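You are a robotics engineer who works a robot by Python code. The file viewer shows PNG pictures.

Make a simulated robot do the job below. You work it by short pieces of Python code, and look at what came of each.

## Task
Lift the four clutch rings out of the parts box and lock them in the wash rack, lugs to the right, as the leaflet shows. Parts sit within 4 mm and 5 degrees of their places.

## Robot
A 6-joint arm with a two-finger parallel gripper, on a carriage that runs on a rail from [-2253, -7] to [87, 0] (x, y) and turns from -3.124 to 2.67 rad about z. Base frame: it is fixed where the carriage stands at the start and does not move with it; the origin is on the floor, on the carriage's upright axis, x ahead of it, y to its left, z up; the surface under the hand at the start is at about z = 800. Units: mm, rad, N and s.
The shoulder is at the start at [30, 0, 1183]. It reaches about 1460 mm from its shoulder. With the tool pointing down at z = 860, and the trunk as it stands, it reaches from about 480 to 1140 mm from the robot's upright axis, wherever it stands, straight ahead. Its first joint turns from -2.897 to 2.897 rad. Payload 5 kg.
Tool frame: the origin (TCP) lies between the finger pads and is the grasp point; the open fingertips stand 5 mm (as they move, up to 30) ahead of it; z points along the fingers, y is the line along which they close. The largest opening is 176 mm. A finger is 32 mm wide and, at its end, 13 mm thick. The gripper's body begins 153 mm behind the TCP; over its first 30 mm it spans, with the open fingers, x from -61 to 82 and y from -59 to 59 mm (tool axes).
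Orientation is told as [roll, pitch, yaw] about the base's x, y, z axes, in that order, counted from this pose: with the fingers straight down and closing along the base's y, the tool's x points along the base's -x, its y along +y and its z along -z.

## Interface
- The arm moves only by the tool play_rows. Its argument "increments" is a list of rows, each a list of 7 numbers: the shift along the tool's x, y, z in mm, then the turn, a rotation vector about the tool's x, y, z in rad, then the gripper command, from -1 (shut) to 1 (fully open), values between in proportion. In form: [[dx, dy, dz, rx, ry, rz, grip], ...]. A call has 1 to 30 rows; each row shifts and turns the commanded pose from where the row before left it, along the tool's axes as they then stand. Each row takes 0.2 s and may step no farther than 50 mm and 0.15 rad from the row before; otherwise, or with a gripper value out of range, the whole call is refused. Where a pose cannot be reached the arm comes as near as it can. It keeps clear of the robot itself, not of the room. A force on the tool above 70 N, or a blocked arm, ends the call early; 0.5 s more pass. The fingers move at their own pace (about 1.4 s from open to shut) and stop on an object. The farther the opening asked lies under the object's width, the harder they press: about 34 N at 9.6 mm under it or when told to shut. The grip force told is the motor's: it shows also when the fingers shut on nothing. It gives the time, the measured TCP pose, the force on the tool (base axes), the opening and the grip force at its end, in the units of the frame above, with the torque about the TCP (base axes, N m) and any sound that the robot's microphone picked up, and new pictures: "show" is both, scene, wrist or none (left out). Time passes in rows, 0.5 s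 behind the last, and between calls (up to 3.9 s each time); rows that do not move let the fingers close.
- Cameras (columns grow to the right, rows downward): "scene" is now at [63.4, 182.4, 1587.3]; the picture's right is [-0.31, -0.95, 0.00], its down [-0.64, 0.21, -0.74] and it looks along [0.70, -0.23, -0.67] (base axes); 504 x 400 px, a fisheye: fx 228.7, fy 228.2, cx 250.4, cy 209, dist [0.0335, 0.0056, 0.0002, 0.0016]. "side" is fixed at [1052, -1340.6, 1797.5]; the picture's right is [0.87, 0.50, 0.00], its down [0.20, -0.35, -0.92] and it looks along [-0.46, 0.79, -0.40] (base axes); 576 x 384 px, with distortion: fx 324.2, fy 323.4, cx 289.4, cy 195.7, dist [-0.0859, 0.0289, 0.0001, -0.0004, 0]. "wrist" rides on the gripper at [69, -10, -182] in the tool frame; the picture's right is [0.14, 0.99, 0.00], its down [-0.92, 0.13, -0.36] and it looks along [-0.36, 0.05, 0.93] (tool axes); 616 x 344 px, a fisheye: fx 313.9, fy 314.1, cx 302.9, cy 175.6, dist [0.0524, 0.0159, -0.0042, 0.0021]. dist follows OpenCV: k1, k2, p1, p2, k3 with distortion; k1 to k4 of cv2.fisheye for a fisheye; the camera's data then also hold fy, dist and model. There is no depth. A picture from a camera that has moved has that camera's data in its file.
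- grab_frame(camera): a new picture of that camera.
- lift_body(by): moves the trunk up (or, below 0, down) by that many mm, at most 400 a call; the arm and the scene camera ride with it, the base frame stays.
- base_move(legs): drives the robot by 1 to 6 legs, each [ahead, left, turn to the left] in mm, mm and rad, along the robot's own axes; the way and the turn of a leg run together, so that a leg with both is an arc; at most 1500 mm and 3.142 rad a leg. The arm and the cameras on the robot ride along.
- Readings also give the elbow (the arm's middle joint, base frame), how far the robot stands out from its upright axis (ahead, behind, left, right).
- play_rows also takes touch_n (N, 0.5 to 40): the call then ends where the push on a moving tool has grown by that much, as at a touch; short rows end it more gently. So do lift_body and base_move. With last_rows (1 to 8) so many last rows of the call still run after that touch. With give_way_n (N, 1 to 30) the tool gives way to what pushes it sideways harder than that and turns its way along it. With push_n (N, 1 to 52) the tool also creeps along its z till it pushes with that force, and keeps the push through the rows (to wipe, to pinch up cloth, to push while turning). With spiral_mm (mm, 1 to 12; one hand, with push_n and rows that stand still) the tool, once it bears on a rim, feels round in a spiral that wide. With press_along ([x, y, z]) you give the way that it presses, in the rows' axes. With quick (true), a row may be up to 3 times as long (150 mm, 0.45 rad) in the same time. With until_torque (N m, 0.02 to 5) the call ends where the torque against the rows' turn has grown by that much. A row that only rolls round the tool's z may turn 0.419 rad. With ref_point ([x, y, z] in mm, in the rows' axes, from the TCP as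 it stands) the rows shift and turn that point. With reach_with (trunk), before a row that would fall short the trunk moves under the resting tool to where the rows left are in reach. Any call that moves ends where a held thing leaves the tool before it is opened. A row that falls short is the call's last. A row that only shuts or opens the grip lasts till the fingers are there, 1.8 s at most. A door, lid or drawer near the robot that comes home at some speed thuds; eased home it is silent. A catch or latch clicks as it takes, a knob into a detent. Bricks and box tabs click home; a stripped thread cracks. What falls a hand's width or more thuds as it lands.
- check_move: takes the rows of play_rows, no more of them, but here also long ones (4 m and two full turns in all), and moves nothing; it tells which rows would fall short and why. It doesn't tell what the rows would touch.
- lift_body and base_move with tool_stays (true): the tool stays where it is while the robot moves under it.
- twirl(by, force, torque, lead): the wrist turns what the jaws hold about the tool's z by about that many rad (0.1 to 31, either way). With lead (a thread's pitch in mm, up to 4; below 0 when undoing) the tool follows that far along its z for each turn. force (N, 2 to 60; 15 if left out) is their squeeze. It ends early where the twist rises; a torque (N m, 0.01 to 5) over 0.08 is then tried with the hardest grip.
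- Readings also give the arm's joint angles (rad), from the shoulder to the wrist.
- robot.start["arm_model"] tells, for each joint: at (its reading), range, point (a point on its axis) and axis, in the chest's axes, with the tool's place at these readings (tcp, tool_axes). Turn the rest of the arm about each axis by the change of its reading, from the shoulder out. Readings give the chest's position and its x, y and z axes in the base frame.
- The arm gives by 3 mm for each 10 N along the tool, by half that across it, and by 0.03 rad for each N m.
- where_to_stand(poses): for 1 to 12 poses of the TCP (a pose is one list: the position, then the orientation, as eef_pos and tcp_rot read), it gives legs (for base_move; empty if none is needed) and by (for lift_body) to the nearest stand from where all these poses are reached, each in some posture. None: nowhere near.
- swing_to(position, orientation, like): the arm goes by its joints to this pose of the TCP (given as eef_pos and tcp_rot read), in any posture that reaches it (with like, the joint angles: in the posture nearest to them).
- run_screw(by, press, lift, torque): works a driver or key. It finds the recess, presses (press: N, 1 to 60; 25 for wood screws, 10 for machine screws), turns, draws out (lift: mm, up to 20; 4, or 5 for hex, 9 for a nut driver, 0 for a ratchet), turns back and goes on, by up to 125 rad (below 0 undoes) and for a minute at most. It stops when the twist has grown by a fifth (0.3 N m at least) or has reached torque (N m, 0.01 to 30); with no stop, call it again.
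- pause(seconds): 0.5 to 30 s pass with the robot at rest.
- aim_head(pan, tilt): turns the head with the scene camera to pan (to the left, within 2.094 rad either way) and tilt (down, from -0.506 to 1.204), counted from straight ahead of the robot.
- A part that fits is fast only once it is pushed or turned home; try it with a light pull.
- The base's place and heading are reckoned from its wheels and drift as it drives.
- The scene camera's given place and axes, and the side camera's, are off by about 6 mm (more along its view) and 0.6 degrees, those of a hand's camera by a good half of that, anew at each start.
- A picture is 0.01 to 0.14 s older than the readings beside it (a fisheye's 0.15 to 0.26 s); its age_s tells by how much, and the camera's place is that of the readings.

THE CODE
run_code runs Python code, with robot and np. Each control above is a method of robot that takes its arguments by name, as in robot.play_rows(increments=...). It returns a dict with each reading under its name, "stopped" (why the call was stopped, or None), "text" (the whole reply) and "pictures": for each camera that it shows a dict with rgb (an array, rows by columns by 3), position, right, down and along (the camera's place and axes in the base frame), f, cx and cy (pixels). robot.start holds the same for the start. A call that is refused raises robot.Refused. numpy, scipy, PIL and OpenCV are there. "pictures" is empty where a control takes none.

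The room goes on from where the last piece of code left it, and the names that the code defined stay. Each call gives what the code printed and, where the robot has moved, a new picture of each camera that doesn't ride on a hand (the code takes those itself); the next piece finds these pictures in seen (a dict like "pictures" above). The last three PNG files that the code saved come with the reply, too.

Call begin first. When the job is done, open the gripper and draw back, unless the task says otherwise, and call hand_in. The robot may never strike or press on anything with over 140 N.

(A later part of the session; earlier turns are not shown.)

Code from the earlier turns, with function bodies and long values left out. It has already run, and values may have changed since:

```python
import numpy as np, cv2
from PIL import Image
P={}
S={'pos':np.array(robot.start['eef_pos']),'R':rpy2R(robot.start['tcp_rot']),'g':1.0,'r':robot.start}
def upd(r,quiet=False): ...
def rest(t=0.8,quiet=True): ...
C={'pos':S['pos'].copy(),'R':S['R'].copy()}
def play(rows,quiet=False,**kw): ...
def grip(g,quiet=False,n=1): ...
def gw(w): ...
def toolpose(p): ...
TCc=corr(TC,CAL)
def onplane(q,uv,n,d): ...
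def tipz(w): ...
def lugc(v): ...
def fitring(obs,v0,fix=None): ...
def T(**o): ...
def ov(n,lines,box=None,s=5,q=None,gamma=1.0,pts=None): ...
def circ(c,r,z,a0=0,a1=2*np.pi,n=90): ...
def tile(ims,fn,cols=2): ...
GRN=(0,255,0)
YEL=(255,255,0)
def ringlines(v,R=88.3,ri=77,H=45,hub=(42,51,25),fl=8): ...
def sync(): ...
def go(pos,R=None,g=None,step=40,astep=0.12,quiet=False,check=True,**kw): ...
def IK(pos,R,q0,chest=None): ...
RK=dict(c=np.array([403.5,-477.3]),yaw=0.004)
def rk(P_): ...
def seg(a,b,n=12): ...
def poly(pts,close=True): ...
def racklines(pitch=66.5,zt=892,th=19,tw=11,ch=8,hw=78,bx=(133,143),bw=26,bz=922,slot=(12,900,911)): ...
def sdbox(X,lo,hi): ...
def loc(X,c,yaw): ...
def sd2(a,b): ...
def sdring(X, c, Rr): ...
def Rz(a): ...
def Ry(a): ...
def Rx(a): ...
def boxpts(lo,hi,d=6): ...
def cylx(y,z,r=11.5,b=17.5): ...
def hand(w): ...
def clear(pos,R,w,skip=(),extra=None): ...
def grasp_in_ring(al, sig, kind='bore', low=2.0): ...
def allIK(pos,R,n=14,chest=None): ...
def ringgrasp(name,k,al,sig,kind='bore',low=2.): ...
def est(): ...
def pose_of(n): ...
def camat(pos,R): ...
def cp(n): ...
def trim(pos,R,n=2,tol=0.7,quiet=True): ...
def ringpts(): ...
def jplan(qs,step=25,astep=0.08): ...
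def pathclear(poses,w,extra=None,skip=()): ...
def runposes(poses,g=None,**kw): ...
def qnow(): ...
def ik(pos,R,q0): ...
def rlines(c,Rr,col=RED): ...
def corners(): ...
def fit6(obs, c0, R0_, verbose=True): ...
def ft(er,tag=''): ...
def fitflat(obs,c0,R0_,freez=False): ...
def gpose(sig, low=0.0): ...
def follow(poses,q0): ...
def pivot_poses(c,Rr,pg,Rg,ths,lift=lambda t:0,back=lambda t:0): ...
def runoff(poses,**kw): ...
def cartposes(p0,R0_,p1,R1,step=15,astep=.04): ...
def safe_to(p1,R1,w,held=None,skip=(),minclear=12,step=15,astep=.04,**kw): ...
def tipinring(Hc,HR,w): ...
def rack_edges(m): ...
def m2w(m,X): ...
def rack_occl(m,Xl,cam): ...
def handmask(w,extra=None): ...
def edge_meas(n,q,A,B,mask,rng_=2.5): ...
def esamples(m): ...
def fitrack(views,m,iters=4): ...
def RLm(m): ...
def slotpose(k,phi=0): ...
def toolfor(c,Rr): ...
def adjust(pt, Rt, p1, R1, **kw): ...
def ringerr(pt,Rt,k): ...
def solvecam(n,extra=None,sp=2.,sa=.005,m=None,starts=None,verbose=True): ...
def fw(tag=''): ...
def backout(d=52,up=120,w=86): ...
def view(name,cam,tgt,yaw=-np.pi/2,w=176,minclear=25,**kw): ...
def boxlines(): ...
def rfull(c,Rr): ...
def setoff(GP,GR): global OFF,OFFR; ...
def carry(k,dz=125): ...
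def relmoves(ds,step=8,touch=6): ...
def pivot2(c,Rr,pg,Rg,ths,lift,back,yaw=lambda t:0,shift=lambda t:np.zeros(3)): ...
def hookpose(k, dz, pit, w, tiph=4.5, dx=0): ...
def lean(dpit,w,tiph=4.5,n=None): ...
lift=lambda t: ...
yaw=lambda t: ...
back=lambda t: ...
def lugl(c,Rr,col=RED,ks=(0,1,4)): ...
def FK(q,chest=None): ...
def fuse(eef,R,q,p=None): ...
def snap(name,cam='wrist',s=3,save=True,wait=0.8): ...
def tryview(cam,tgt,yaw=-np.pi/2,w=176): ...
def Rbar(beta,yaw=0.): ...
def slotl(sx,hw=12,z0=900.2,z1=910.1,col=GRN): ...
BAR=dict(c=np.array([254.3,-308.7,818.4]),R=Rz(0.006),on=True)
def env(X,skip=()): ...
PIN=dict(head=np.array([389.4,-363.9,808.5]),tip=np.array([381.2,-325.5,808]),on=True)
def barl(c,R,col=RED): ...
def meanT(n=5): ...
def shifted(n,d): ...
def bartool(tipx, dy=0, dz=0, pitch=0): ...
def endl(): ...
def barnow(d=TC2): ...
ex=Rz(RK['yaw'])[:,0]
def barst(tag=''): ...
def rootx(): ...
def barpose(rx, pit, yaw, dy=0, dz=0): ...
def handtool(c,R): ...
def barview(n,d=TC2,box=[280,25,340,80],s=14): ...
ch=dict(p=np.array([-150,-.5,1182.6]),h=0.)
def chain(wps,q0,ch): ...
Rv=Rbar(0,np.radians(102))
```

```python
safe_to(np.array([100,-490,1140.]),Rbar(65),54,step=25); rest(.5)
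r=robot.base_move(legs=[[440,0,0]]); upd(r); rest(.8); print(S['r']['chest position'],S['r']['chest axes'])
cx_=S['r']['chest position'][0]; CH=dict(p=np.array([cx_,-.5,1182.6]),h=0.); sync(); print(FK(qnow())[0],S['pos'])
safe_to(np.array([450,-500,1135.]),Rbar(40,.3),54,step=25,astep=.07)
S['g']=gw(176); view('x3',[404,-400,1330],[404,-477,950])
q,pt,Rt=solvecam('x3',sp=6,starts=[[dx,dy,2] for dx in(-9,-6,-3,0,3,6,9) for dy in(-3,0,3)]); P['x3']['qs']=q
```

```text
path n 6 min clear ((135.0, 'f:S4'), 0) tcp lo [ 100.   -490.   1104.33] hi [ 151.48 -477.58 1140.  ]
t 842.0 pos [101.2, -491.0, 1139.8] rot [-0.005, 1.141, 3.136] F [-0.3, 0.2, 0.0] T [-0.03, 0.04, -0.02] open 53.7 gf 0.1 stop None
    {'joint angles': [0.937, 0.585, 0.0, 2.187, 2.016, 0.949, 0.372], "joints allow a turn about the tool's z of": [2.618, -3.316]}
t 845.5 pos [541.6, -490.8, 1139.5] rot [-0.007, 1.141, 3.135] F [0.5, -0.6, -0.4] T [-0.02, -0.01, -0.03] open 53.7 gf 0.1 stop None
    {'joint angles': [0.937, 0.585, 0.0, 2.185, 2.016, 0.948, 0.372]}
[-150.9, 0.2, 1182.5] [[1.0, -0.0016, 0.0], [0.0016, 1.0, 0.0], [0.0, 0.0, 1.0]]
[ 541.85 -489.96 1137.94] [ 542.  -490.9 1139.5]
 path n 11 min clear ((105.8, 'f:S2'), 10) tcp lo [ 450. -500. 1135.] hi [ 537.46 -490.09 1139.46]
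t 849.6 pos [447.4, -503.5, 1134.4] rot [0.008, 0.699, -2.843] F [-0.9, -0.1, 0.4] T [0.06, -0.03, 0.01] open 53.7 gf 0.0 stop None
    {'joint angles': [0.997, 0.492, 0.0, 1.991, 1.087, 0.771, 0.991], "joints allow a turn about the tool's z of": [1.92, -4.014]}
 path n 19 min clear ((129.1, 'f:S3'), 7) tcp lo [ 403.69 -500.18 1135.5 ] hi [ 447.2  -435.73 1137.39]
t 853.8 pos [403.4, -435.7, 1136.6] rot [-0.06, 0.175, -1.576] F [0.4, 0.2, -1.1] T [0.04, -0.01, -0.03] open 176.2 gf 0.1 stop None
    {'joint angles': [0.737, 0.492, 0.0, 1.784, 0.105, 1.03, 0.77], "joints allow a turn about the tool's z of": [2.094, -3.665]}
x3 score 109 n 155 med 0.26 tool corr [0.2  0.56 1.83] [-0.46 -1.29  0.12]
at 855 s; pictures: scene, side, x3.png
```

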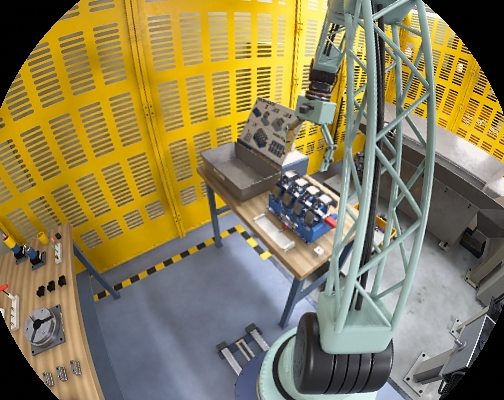

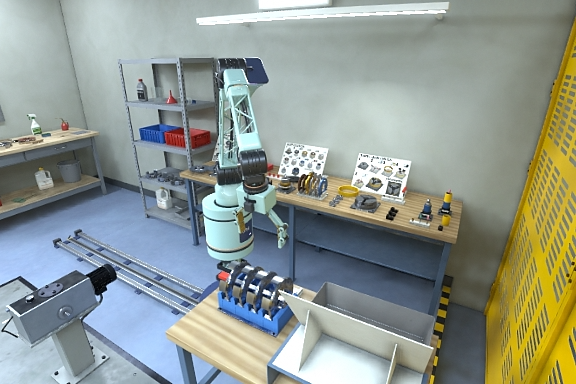

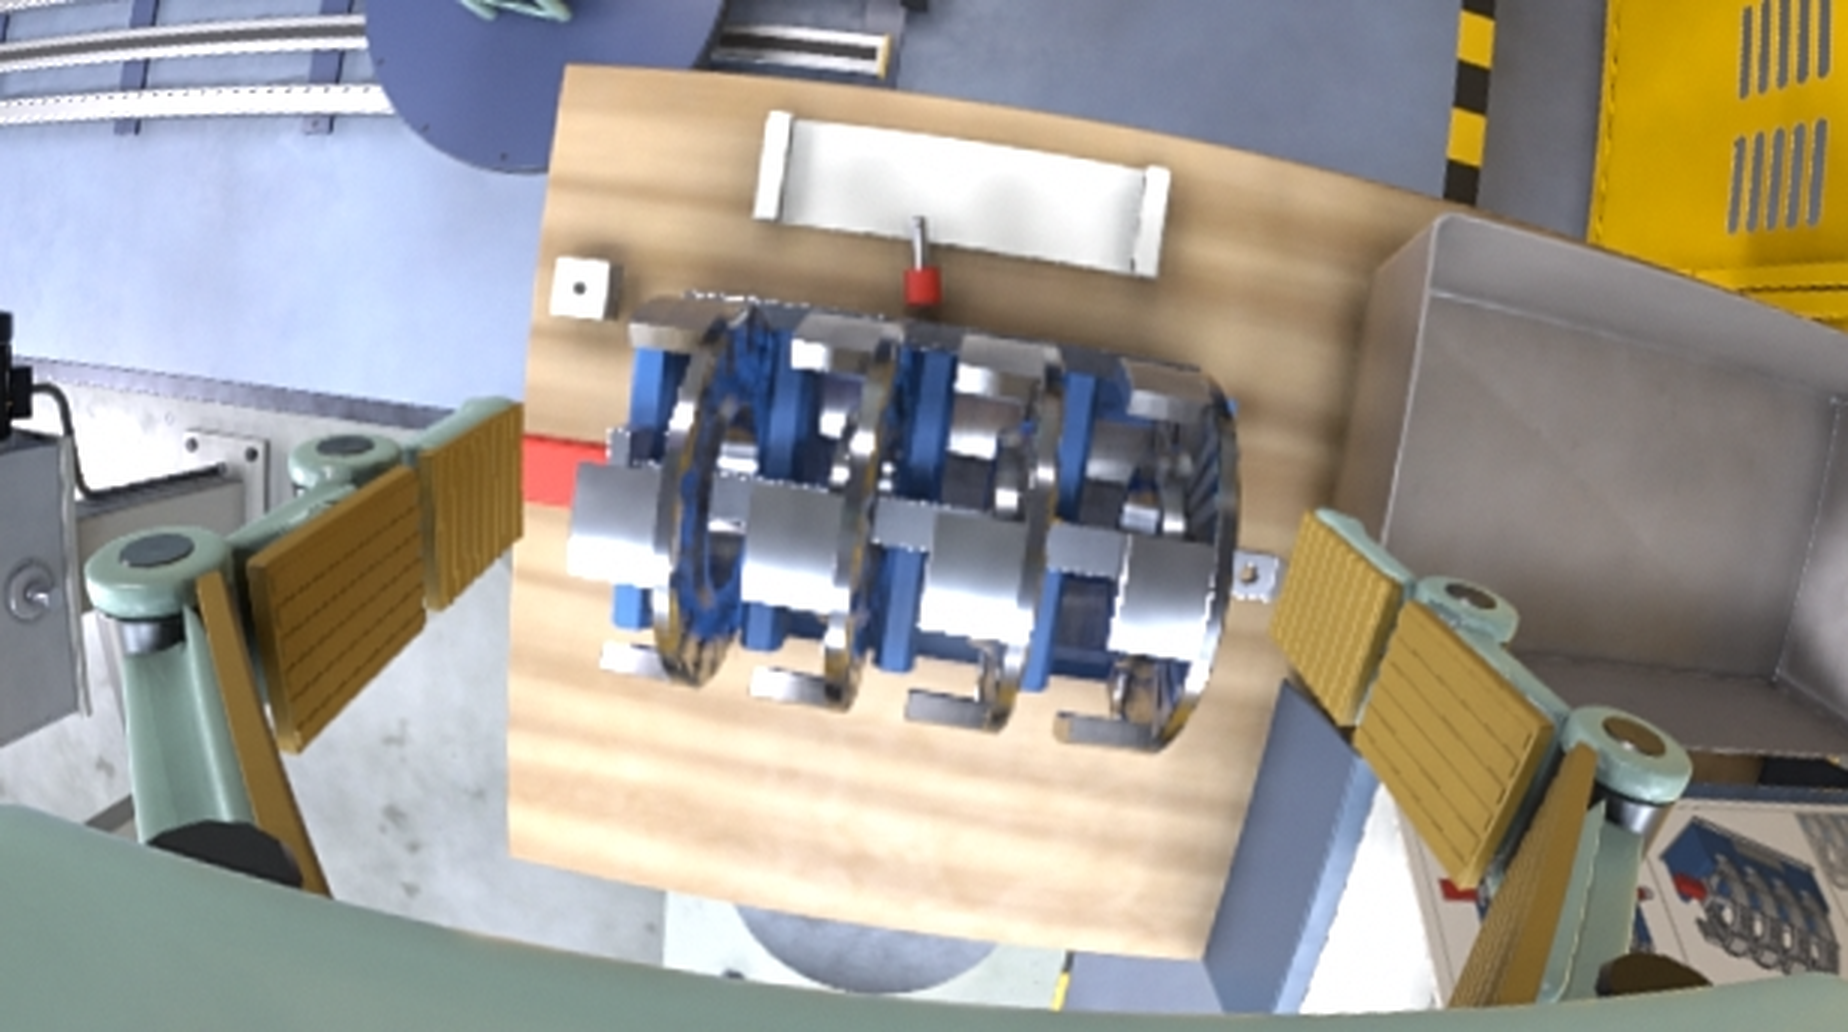

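```python
_env2=env
def env(X,skip=()):
    D=_env2(X,skip); Y=loc(X,RK['c'],RK['yaw'])
    D['label']=sdbox(Y,[-58,78,815],[58,84,852])
    return {k:v for k,v in D.items() if k not in skip}
def pinpose(az,leanb,tipc,w=18):
    R=Rbar(-leanb,np.radians(az)); return np.array(tipc,float)-R[:,2]*tipz(w),R
for az in(90,96,102):
    for ln in(4,8,11):
        p_,R_=pinpose(az,ln,[388.9,-360.5,803.3]); print(az,ln,clear(p_,R_,32,skip=('table','bstand')),ik(p_,R_,qnow()).round(2))
```

```text
90 4 [(5.1, 'f:pin'), (5.9, 'f:rack'), (17.7, 'f:label'), (18.0, 'b:S2')] [ 0.58  0.77  0.    2.2  -0.41  0.15  1.39]
90 8 [(5.0, 'f:pin'), (6.0, 'f:rack'), (18.2, 'f:label'), (22.0, 'f:vee')] [ 0.55  0.77  0.    2.23 -1.02  0.14  2.03]
90 11 [(4.9, 'f:pin'), (6.1, 'f:rack'), (18.7, 'f:label'), (22.1, 'f:vee')] [ 0.52  0.77  0.    2.25 -1.4   0.17  2.44]
96 4 [(3.2, 'f:rack'), (6.0, 'f:pin'), (14.1, 'f:label'), (15.3, 'f:S3')] [ 0.59  0.77  0.    2.2  -0.4   0.14  1.28]
96 8 [(3.2, 'f:rack'), (6.0, 'f:pin'), (15.5, 'f:label'), (19.2, 'f:vee')] [ 0.55  0.77  0.    2.24 -1.12  0.12  2.03]
96 11 [(3.4, 'f:rack'), (6.0, 'f:pin'), (15.9, 'f:label'), (19.3, 'f:vee')] [ 0.53  0.77  0.    2.26 -1.58  0.15  2.51]
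102 4 [(0.4, 'f:rack'), (6.9, 'f:pin'), (9.9, 'f:label'), (10.4, 'f:S3')] [ 0.59  0.77  0.    2.21 -0.39  0.13  1.16]
102 8 [(0.5, 'f:rack'), (6.8, 'f:pin'), (12.7, 'f:label'), (16.5, 'f:vee')] [ 0.56  0.76  0.    2.25 -1.24  0.11  2.04]
102 11 [(0.7, 'f:rack'), (6.8, 'f:pin'), (13.2, 'f:label'), (16.6, 'f:vee')] [ 0.54  0.76  0.    2.27 -1.76  0.14  2.58]
at 855 s; pictures: none, as the robot has not moved
```

```python
pp_,Rp=pinpose(95,3.5,[388.9,-360.0,803.3]); TC3=np.array([.3,.3,1.0])
S['g']=gw(33)
safe_to(np.r_[pp_[0],pp_[1]+8,1080],Rp,100,step=25,astep=.05)
safe_to(pp_+[0,4,90],Rp,33,step=20); safe_to(pp_+[0,0,35]-TC3,Rp,33,step=10); trim(pp_+[0,0,35]-TC3,Rp); snap('n1',wait=.6)
def pinl(head,u,col=YEL,rh=9,hl=9,rs=3.2,L=40):
    u=u/np.linalg.norm(u); a=np.cross(u,[0.3,0.2,1]); a/=np.linalg.norm(a); b=np.cross(u,a); t=np.linspace(0,2*np.pi,30)
    cc=lambda s,r:head+u*s+r*(np.cos(t)[:,None]*a+np.sin(t)[:,None]*b)
    return [(cc(-hl,rh),col),(cc(hl,rh),col),(cc(L-2,rs),col),(cc(hl,rs),col),(np.array([head-u*hl,head+u*L]),GRN)]
Image.fromarray(ov('n1',pinl(PIN['head'],PIN['tip']-PIN['head']),box=[250,90,360,220],s=9,q=shifted('n1',TC3))).save('o.png')
```

```text
path n 9 min clear ((92.2, 'f:S4'), 8) tcp lo [ 388.75 -428.94 1080.  ] hi [ 403.02 -350.25 1133.12]
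t 857.2 pos [389.9, -351.5, 1078.3] rot [0.003, -0.062, -1.482] F [0.6, -0.4, 0.7] T [0.0, 0.05, -0.01] open 32.6 gf 0.1 stop None
    {'joint angles': [0.578, 0.396, 0.0, 2.115, -0.08, 0.592, 0.97], "joints allow a turn about the tool's z of": [1.92, -3.84]}
 path n 11 min clear ((15.8, 'f:S3'), 8) tcp lo [ 388.75 -354.25  921.95] hi [ 390.23 -350.64 1070.77]
t 859.8 pos [386.7, -352.6, 921.4] rot [-0.006, -0.062, -1.483] F [0.0, 0.0, 0.9] T [-0.04, -0.05, 0.01] open 32.6 gf 0.1 stop None
    {'joint angles': [0.578, 0.621, 0.0, 2.197, -0.182, 0.293, 1.077], "joints allow a turn about the tool's z of": [1.92, -4.014]}
 path n 9 min clear ((14.3, 'f:S3'), 8) tcp lo [ 387.81 -358.55  865.95] hi [ 388.45 -352.36  918.09]
t 862.0 pos [388.2, -362.0, 864.5] rot [0.005, -0.059, -1.493] F [-0.4, -0.6, 0.2] T [0.06, -0.03, 0.03] open 32.6 gf 0.1 stop None
    {'joint angles': [0.593, 0.714, 0.0, 2.197, -0.223, 0.195, 1.117], "joints allow a turn about the tool's z of": [1.92, -4.189]}
  trim err [-0.24 -0.6   0.05] [ 1.25 -5.    3.27]
at 865 s; pictures: scene, side, n1.png, o.png
```

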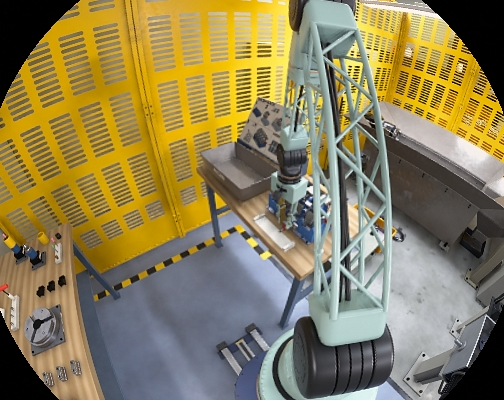

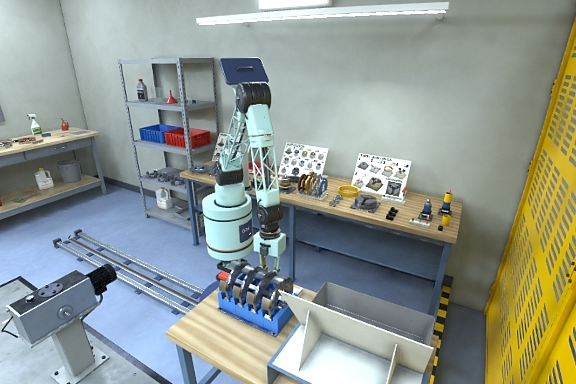

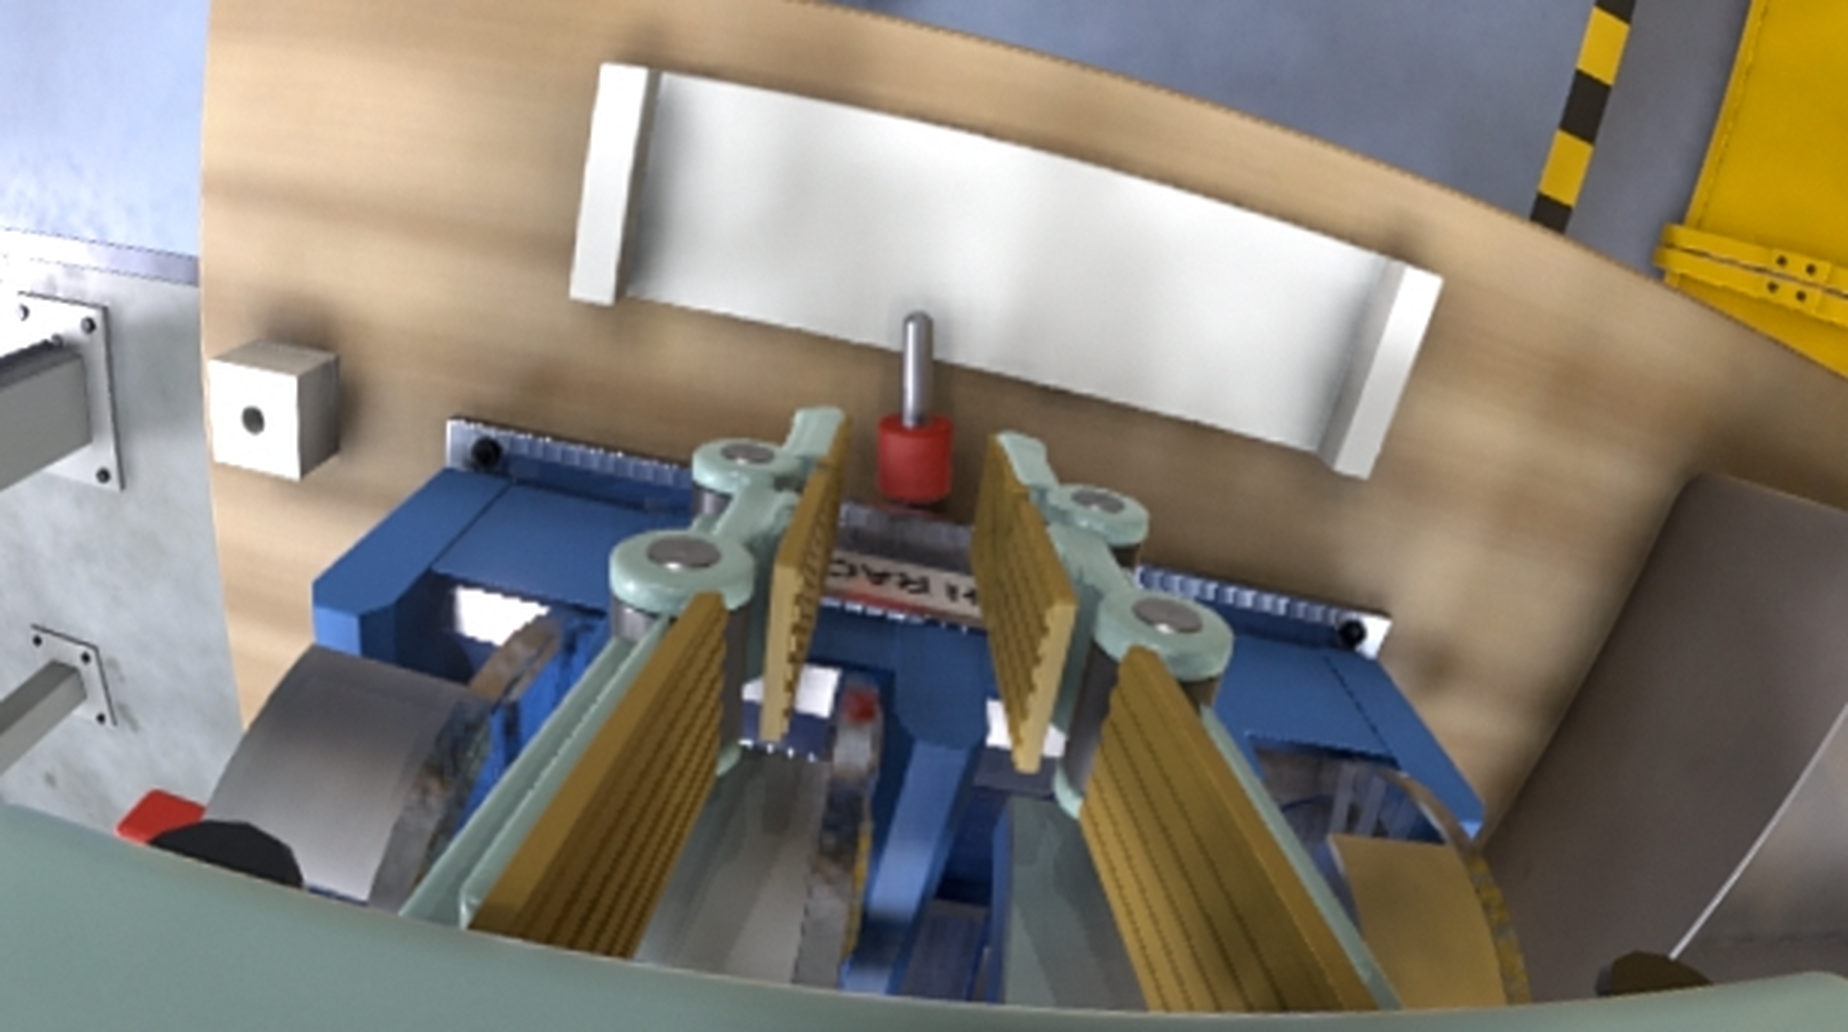

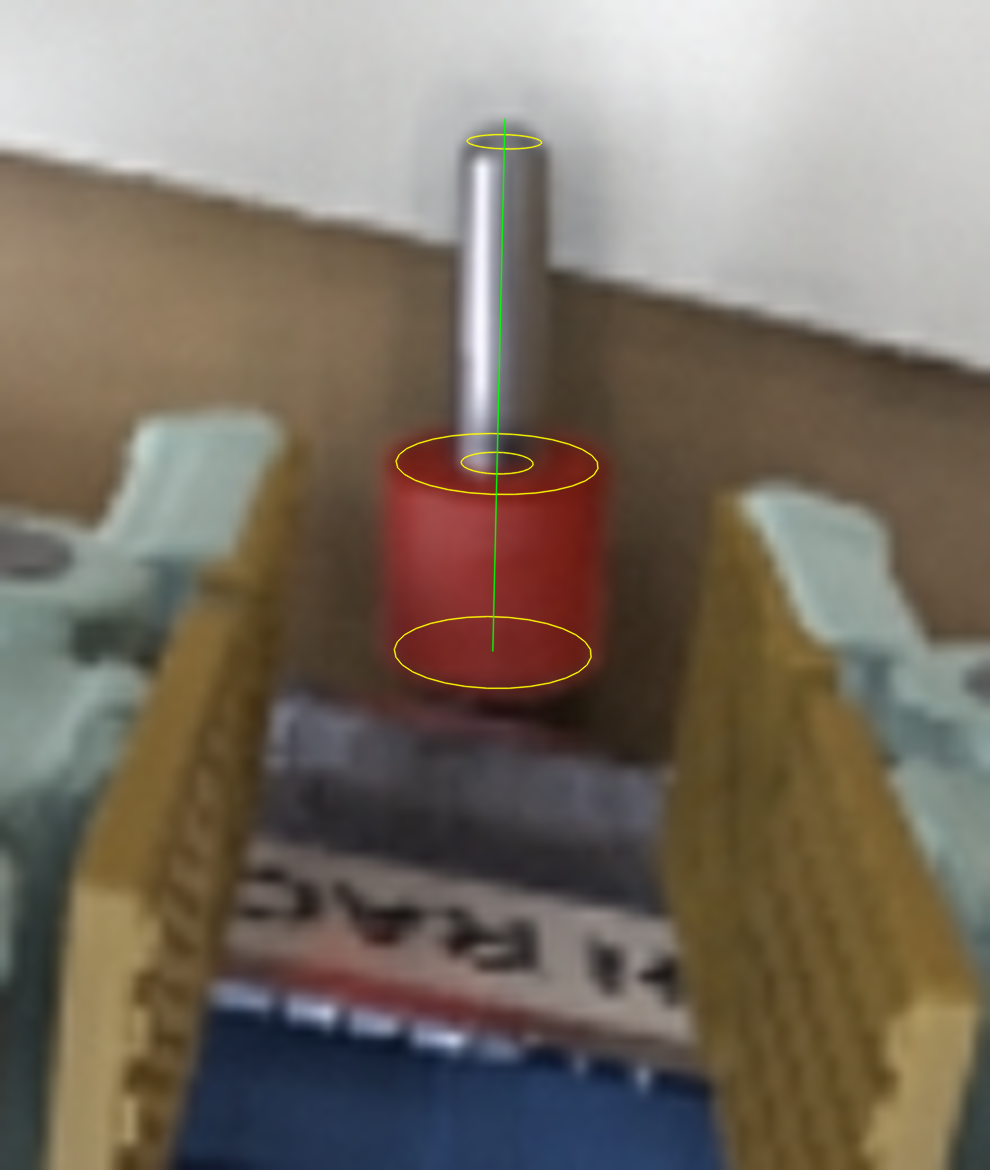

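```python
relmoves([np.array([0.2,.5,-18.]),np.array([0.2,.5,-28.]),np.array([0.2,.5,-33.])],step=3,touch=4); rest(.8); fw()
d=pp_-(est()[0]+TC3); print(d)
r=go(C['pos']+[0,0,np.clip(d[2],-3,3)],step=1,touch_n=4,quiet=True); rest(.6); fw(); print(r['stopped'])
snap('n2',wait=.5,save=False)
for w in(28,24,21,18): play([[0,0,.1,0,0,0,gw(w)],[0,0,-.1,0,0,0,gw(w)]],quiet=True)
rest(.5); fw(); grip(-1); rest(.6); fw(); pG,RG=est()
go(C['pos']+[0,2,25],step=4,quiet=True); rest(.6); fw(); snap('n3',wait=.5,save=False)
tile([ov(n,[],box=[250,100,360,230],s=8) for n in('n2','n3')],'o.png')
```

```text
pos [ 387.11 -359.16  848.08] F [0.1, -0.2, 0.0] T [0.05, 0.05, 0.0] open 32.6 
 pos [ 387.71 -357.85  838.06] F [0.0, 0.5, -0.4] T [-0.05, -0.01, 0.0] open 32.6 
 pos [ 386.87 -358.74  832.74] F [0.2, -0.2, 0.5] T [-0.02, 0.04, 0.01] open 32.6 
 pos [ 387.   -358.46  832.84] F [-0.05, 0.22, -0.19] T [0.0, 0.01, -0.04] open 32.6 
[ 1.45 -0.1  -1.9 ]
 pos [ 387.55 -358.14  832.33] F [-0.39, -0.1, 0.21] T [0.01, 0.02, -0.01] open 32.6 
None
 pos [ 388.55 -358.24  831.65] F [0.04, 0.06, 2.71] T [-0.01, -0.01, -0.01] open 20.0 
t 876.7 pos [387.5, -359.5, 830.7] rot [0.005, -0.06, -1.488] F [-0.3, 0.8, 2.8] T [0.0, -0.01, 0.0] open 19.3 gf 32.3 stop None
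    {'mean force': [-0.57, -0.27, 2.57], 'joint angles': [0.59, 0.768, 0.0, 2.203, -0.323, 0.138, 1.215], "joints allow a turn about the tool's z of": [1.745, -4.189]}
 pos [ 387.87 -357.89  831.47] F [-0.24, 0.3, 2.58] T [-0.02, 0.03, 0.0] open 19.3 
 pos [ 387.54 -357.39  855.62] F [0.11, -0.1, 0.07] T [-0.02, 0.0, 0.02] open 19.3
at 880 s; pictures: scene, side, o.png
```

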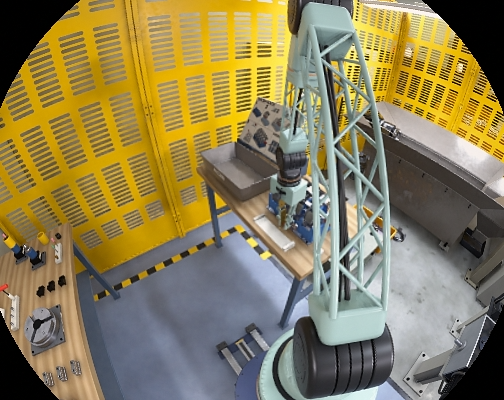

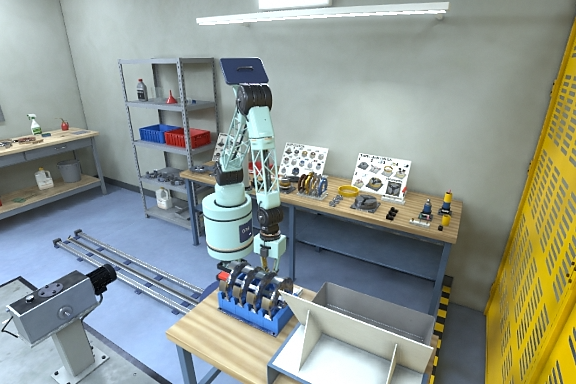

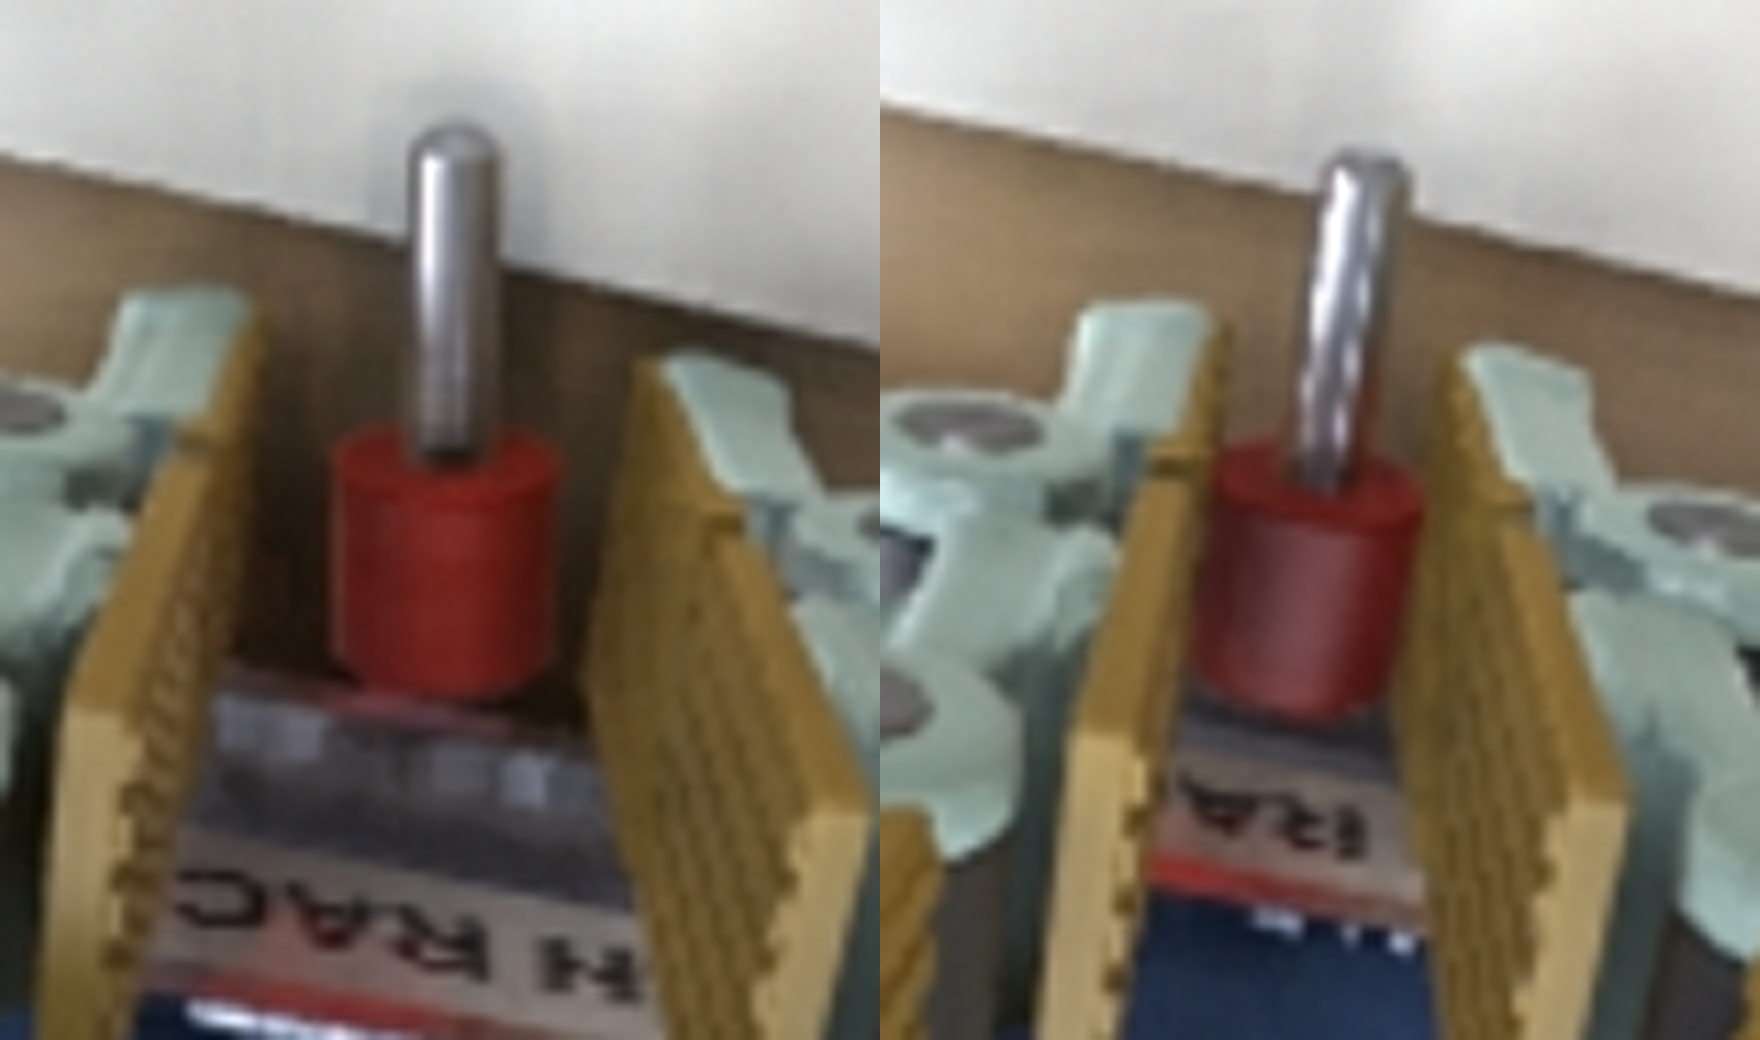

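```python
PIN['on']=False
Pc=RG.T@(np.array([389.0,-364.9,808.7])-(pG+TC3)); Pc[1]=0; Pu=RG.T@np.array([np.cos(np.radians(95)),np.sin(np.radians(95)),0]); Pu[1]=0; print(Pc,Pu)
def pinl(head,u,col=YEL,rh=9.8,hl=9.5,rs=3.9,L=40):
    u=u/np.linalg.norm(u); a=np.cross(u,[0.3,0.9,.2]); a/=np.linalg.norm(a); b=np.cross(u,a); t=np.linspace(0,2*np.pi,30)
    cc=lambda s,r:head+u*s+r*(np.cos(t)[:,None]*a+np.sin(t)[:,None]*b)
    return [(cc(-hl,rh),col),(cc(hl,rh),col),(cc(L-2.5,rs),col),(cc(hl,rs),col),(np.array([head-u*hl,head+u*L]),GRN)]
heldp=np.array([Pc+Pu*s for s in np.arange(-9,41,3.)])
safe_to(pp_+[0,6,100],Rp,20,heldp,step=12,minclear=10); safe_to(np.r_[pp_[0],pp_[1]+10,1080],Rp,20,heldp,step=20)
Rl=Rbar(-3.5); hd=np.array([400,-690,808.7]); pl=hd-Rl@Pc; print(pl)
safe_to(np.r_[pl[:2],1080],Rl,20,heldp,step=25,astep=.06); safe_to(pl+[0,0,25]-TC3,Rl,20,heldp,step=20); trim(pl+[0,0,22]-TC3,Rl,n=1); snap('n4',wait=.6)
Image.fromarray(ov('n4',pinl(Pc,Pu),box=[250,100,360,230],s=8,q=TCc)).save('o.png')
```

```text
[-5.91  0.   24.17] [ 1.    0.   -0.06]
 path n 10 min clear ((15.6, 'f:S3'), 4) tcp lo [ 387.62 -357.07  860.37] hi [ 388.75 -352.25  931.95]
t 882.7 pos [388.2, -352.2, 932.9] rot [-0.002, -0.053, -1.488] F [1.1, -0.4, 0.0] T [-0.01, 0.02, 0.03] open 19.3 gf 32.5 stop None
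    {'joint angles': [0.579, 0.604, 0.0, 2.192, -0.141, 0.316, 1.04], "joints allow a turn about the tool's z of": [1.92, -4.014]}
 path n 11 min clear ((19.7, 'f:S3'), 0) tcp lo [ 388.75 -350.6   941.52] hi [ 389.09 -348.25 1080.  ]
t 885.4 pos [386.4, -348.9, 1078.0] rot [0.003, -0.061, -1.488] F [0.1, -0.2, 0.6] T [0.0, 0.03, 0.03] open 19.3 gf 32.1 stop None
    {'joint angles': [0.576, 0.393, 0.0, 2.122, -0.082, 0.588, 0.977], "joints allow a turn about the tool's z of": [1.92, -4.014]}
[ 407.38 -690.    832.46]
 path n 31 min clear ((53.7, 'f:S3'), 13) tcp lo [ 387.87 -690.   1079.21] hi [ 407.38 -353.84 1080.  ]
t 892.5 pos [407.2, -692.6, 1080.1] rot [0.009, -0.061, 3.136] F [-0.5, -0.8, 0.2] T [-0.05, 0.0, 0.01] open 19.3 gf 32.9 stop None
    {'joint angles': [0.897, 0.726, 0.0, 1.438, -0.061, 1.007, 2.279], "joints allow a turn about the tool's z of": [0.698, -5.236]}
 path n 15 min clear ((27.7, 'f:table'), 14) tcp lo [ 407.08 -691.06  856.46] hi [ 408.63 -690.3  1072.54]
t 895.9 pos [406.2, -691.8, 854.4] rot [-0.002, -0.071, 3.136] F [0.4, -0.3, -1.0] T [0.03, 0.04, 0.02] open 19.3 gf 32.1 stop None
    {'joint angles': [0.899, 0.948, 0.0, 1.518, -0.079, 0.721, 2.306], "joints allow a turn about the tool's z of": [0.698, -5.236]}
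  trim err [-0.66 -0.1  -0.51] [-1.82  4.52 -1.11]
at 898 s; pictures: scene, side, n4.png, o.png
```

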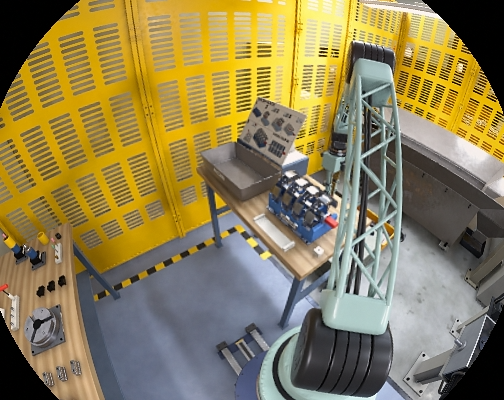

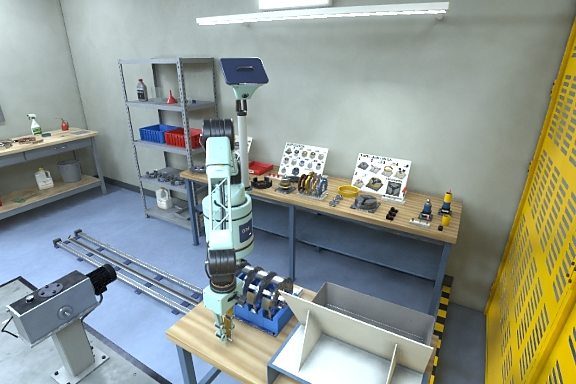

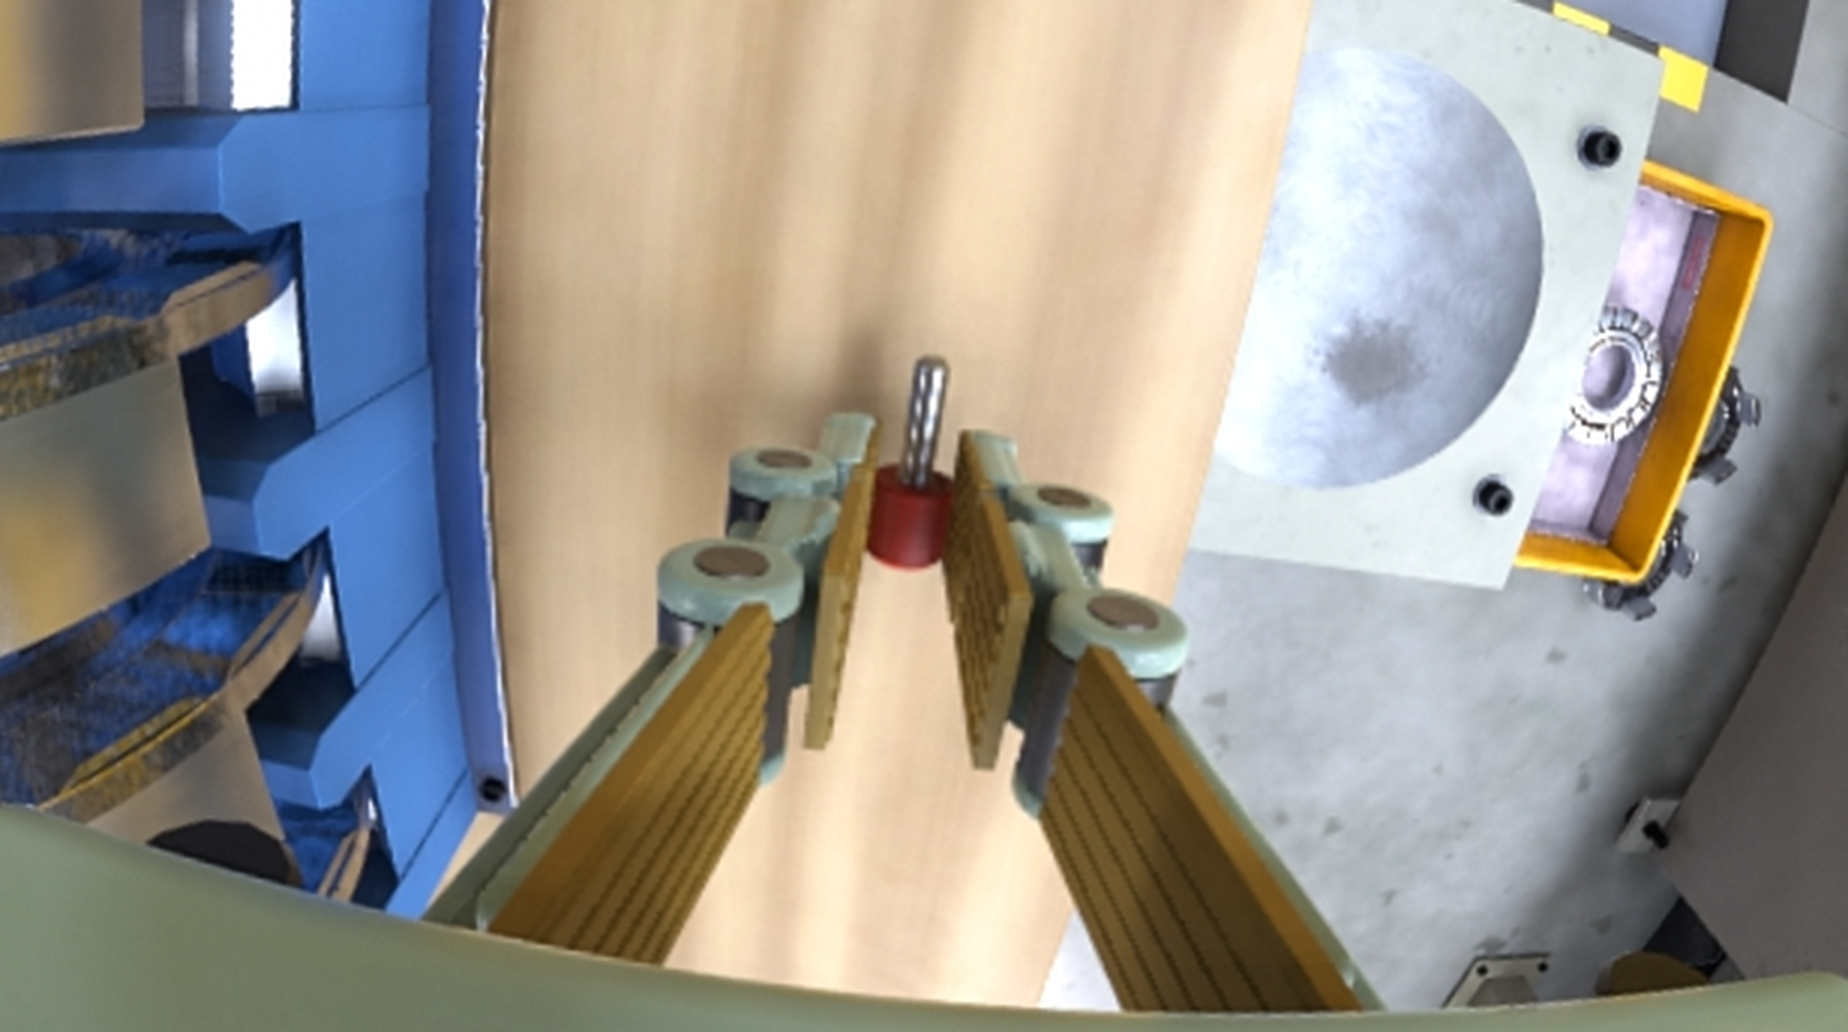

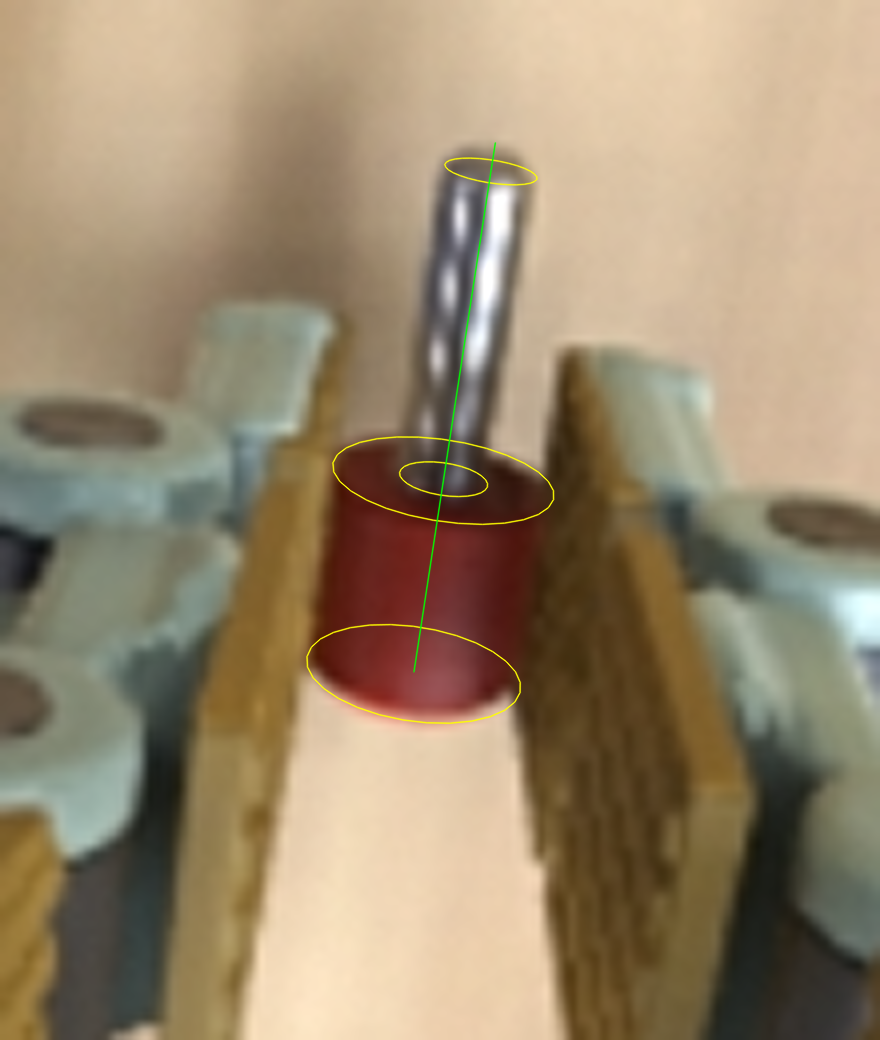

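```python
go(C['pos']+[0,0,-16],step=4,touch_n=4,quiet=True); rest(.5); fw()
for i in range(12):
    go(C['pos']+[0,0,-1],quiet=True,check=False); rest(.5); fw()
    if S['r']['mean force'][2]>1.2: break
pT,RT=est(); print('head z by model',(pT+TC3+RT@Pc))
for w in(16,19.5,23,27): play([[0,0,.1,0,0,0,gw(w)],[0,0,-.1,0,0,0,gw(w)]],quiet=True); rest(.5)
fw(); snap('n5',wait=1.0,save=False); snap('n6',wait=2.0,save=False)
tile([ov(n,pinl(Pc,Pu),box=[250,100,360,230],s=8,q=TCc) for n in('n5','n6')],'o.png')
```

```text
pos [ 406.27 -689.69  837.35] F [-0.08, -0.28, 0.03] T [0.0, 0.01, 0.02] open 19.3 
 pos [ 407.52 -688.93  836.64] F [-0.4, 0.37, 0.18] T [0.01, 0.01, -0.01] open 19.3 
 pos [ 407.57 -688.93  836.64] F [0.5, 0.08, 0.22] T [0.0, -0.04, 0.01] open 19.3 
 pos [ 406.18 -689.65  834.78] F [-0.29, -0.03, -0.13] T [0.01, -0.01, 0.0] open 19.3 
 pos [ 407.07 -690.58  834.02] F [-0.5, 0.25, -0.29] T [0.01, 0.02, 0.01] open 19.3 
 pos [ 406.85 -690.33  834.08] F [-0.06, 0.27, 0.18] T [-0.01, 0.01, -0.01] open 19.3 
 pos [ 406.77 -689.14  833.24] F [0.02, 0.29, -0.29] T [-0.01, -0.01, -0.01] open 19.3 
 pos [ 406.99 -689.39  833.03] F [0.02, 0.14, 1.66] T [0.02, 0.0, 0.03] open 19.3 
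head z by model [ 399.81 -689.1   810.3 ]
 pos [ 408.4  -689.73  831.99] F [0.2, -0.11, -0.07] T [-0.02, -0.01, 0.0] open 26.8
at 915 s; pictures: scene, side, o.png
```

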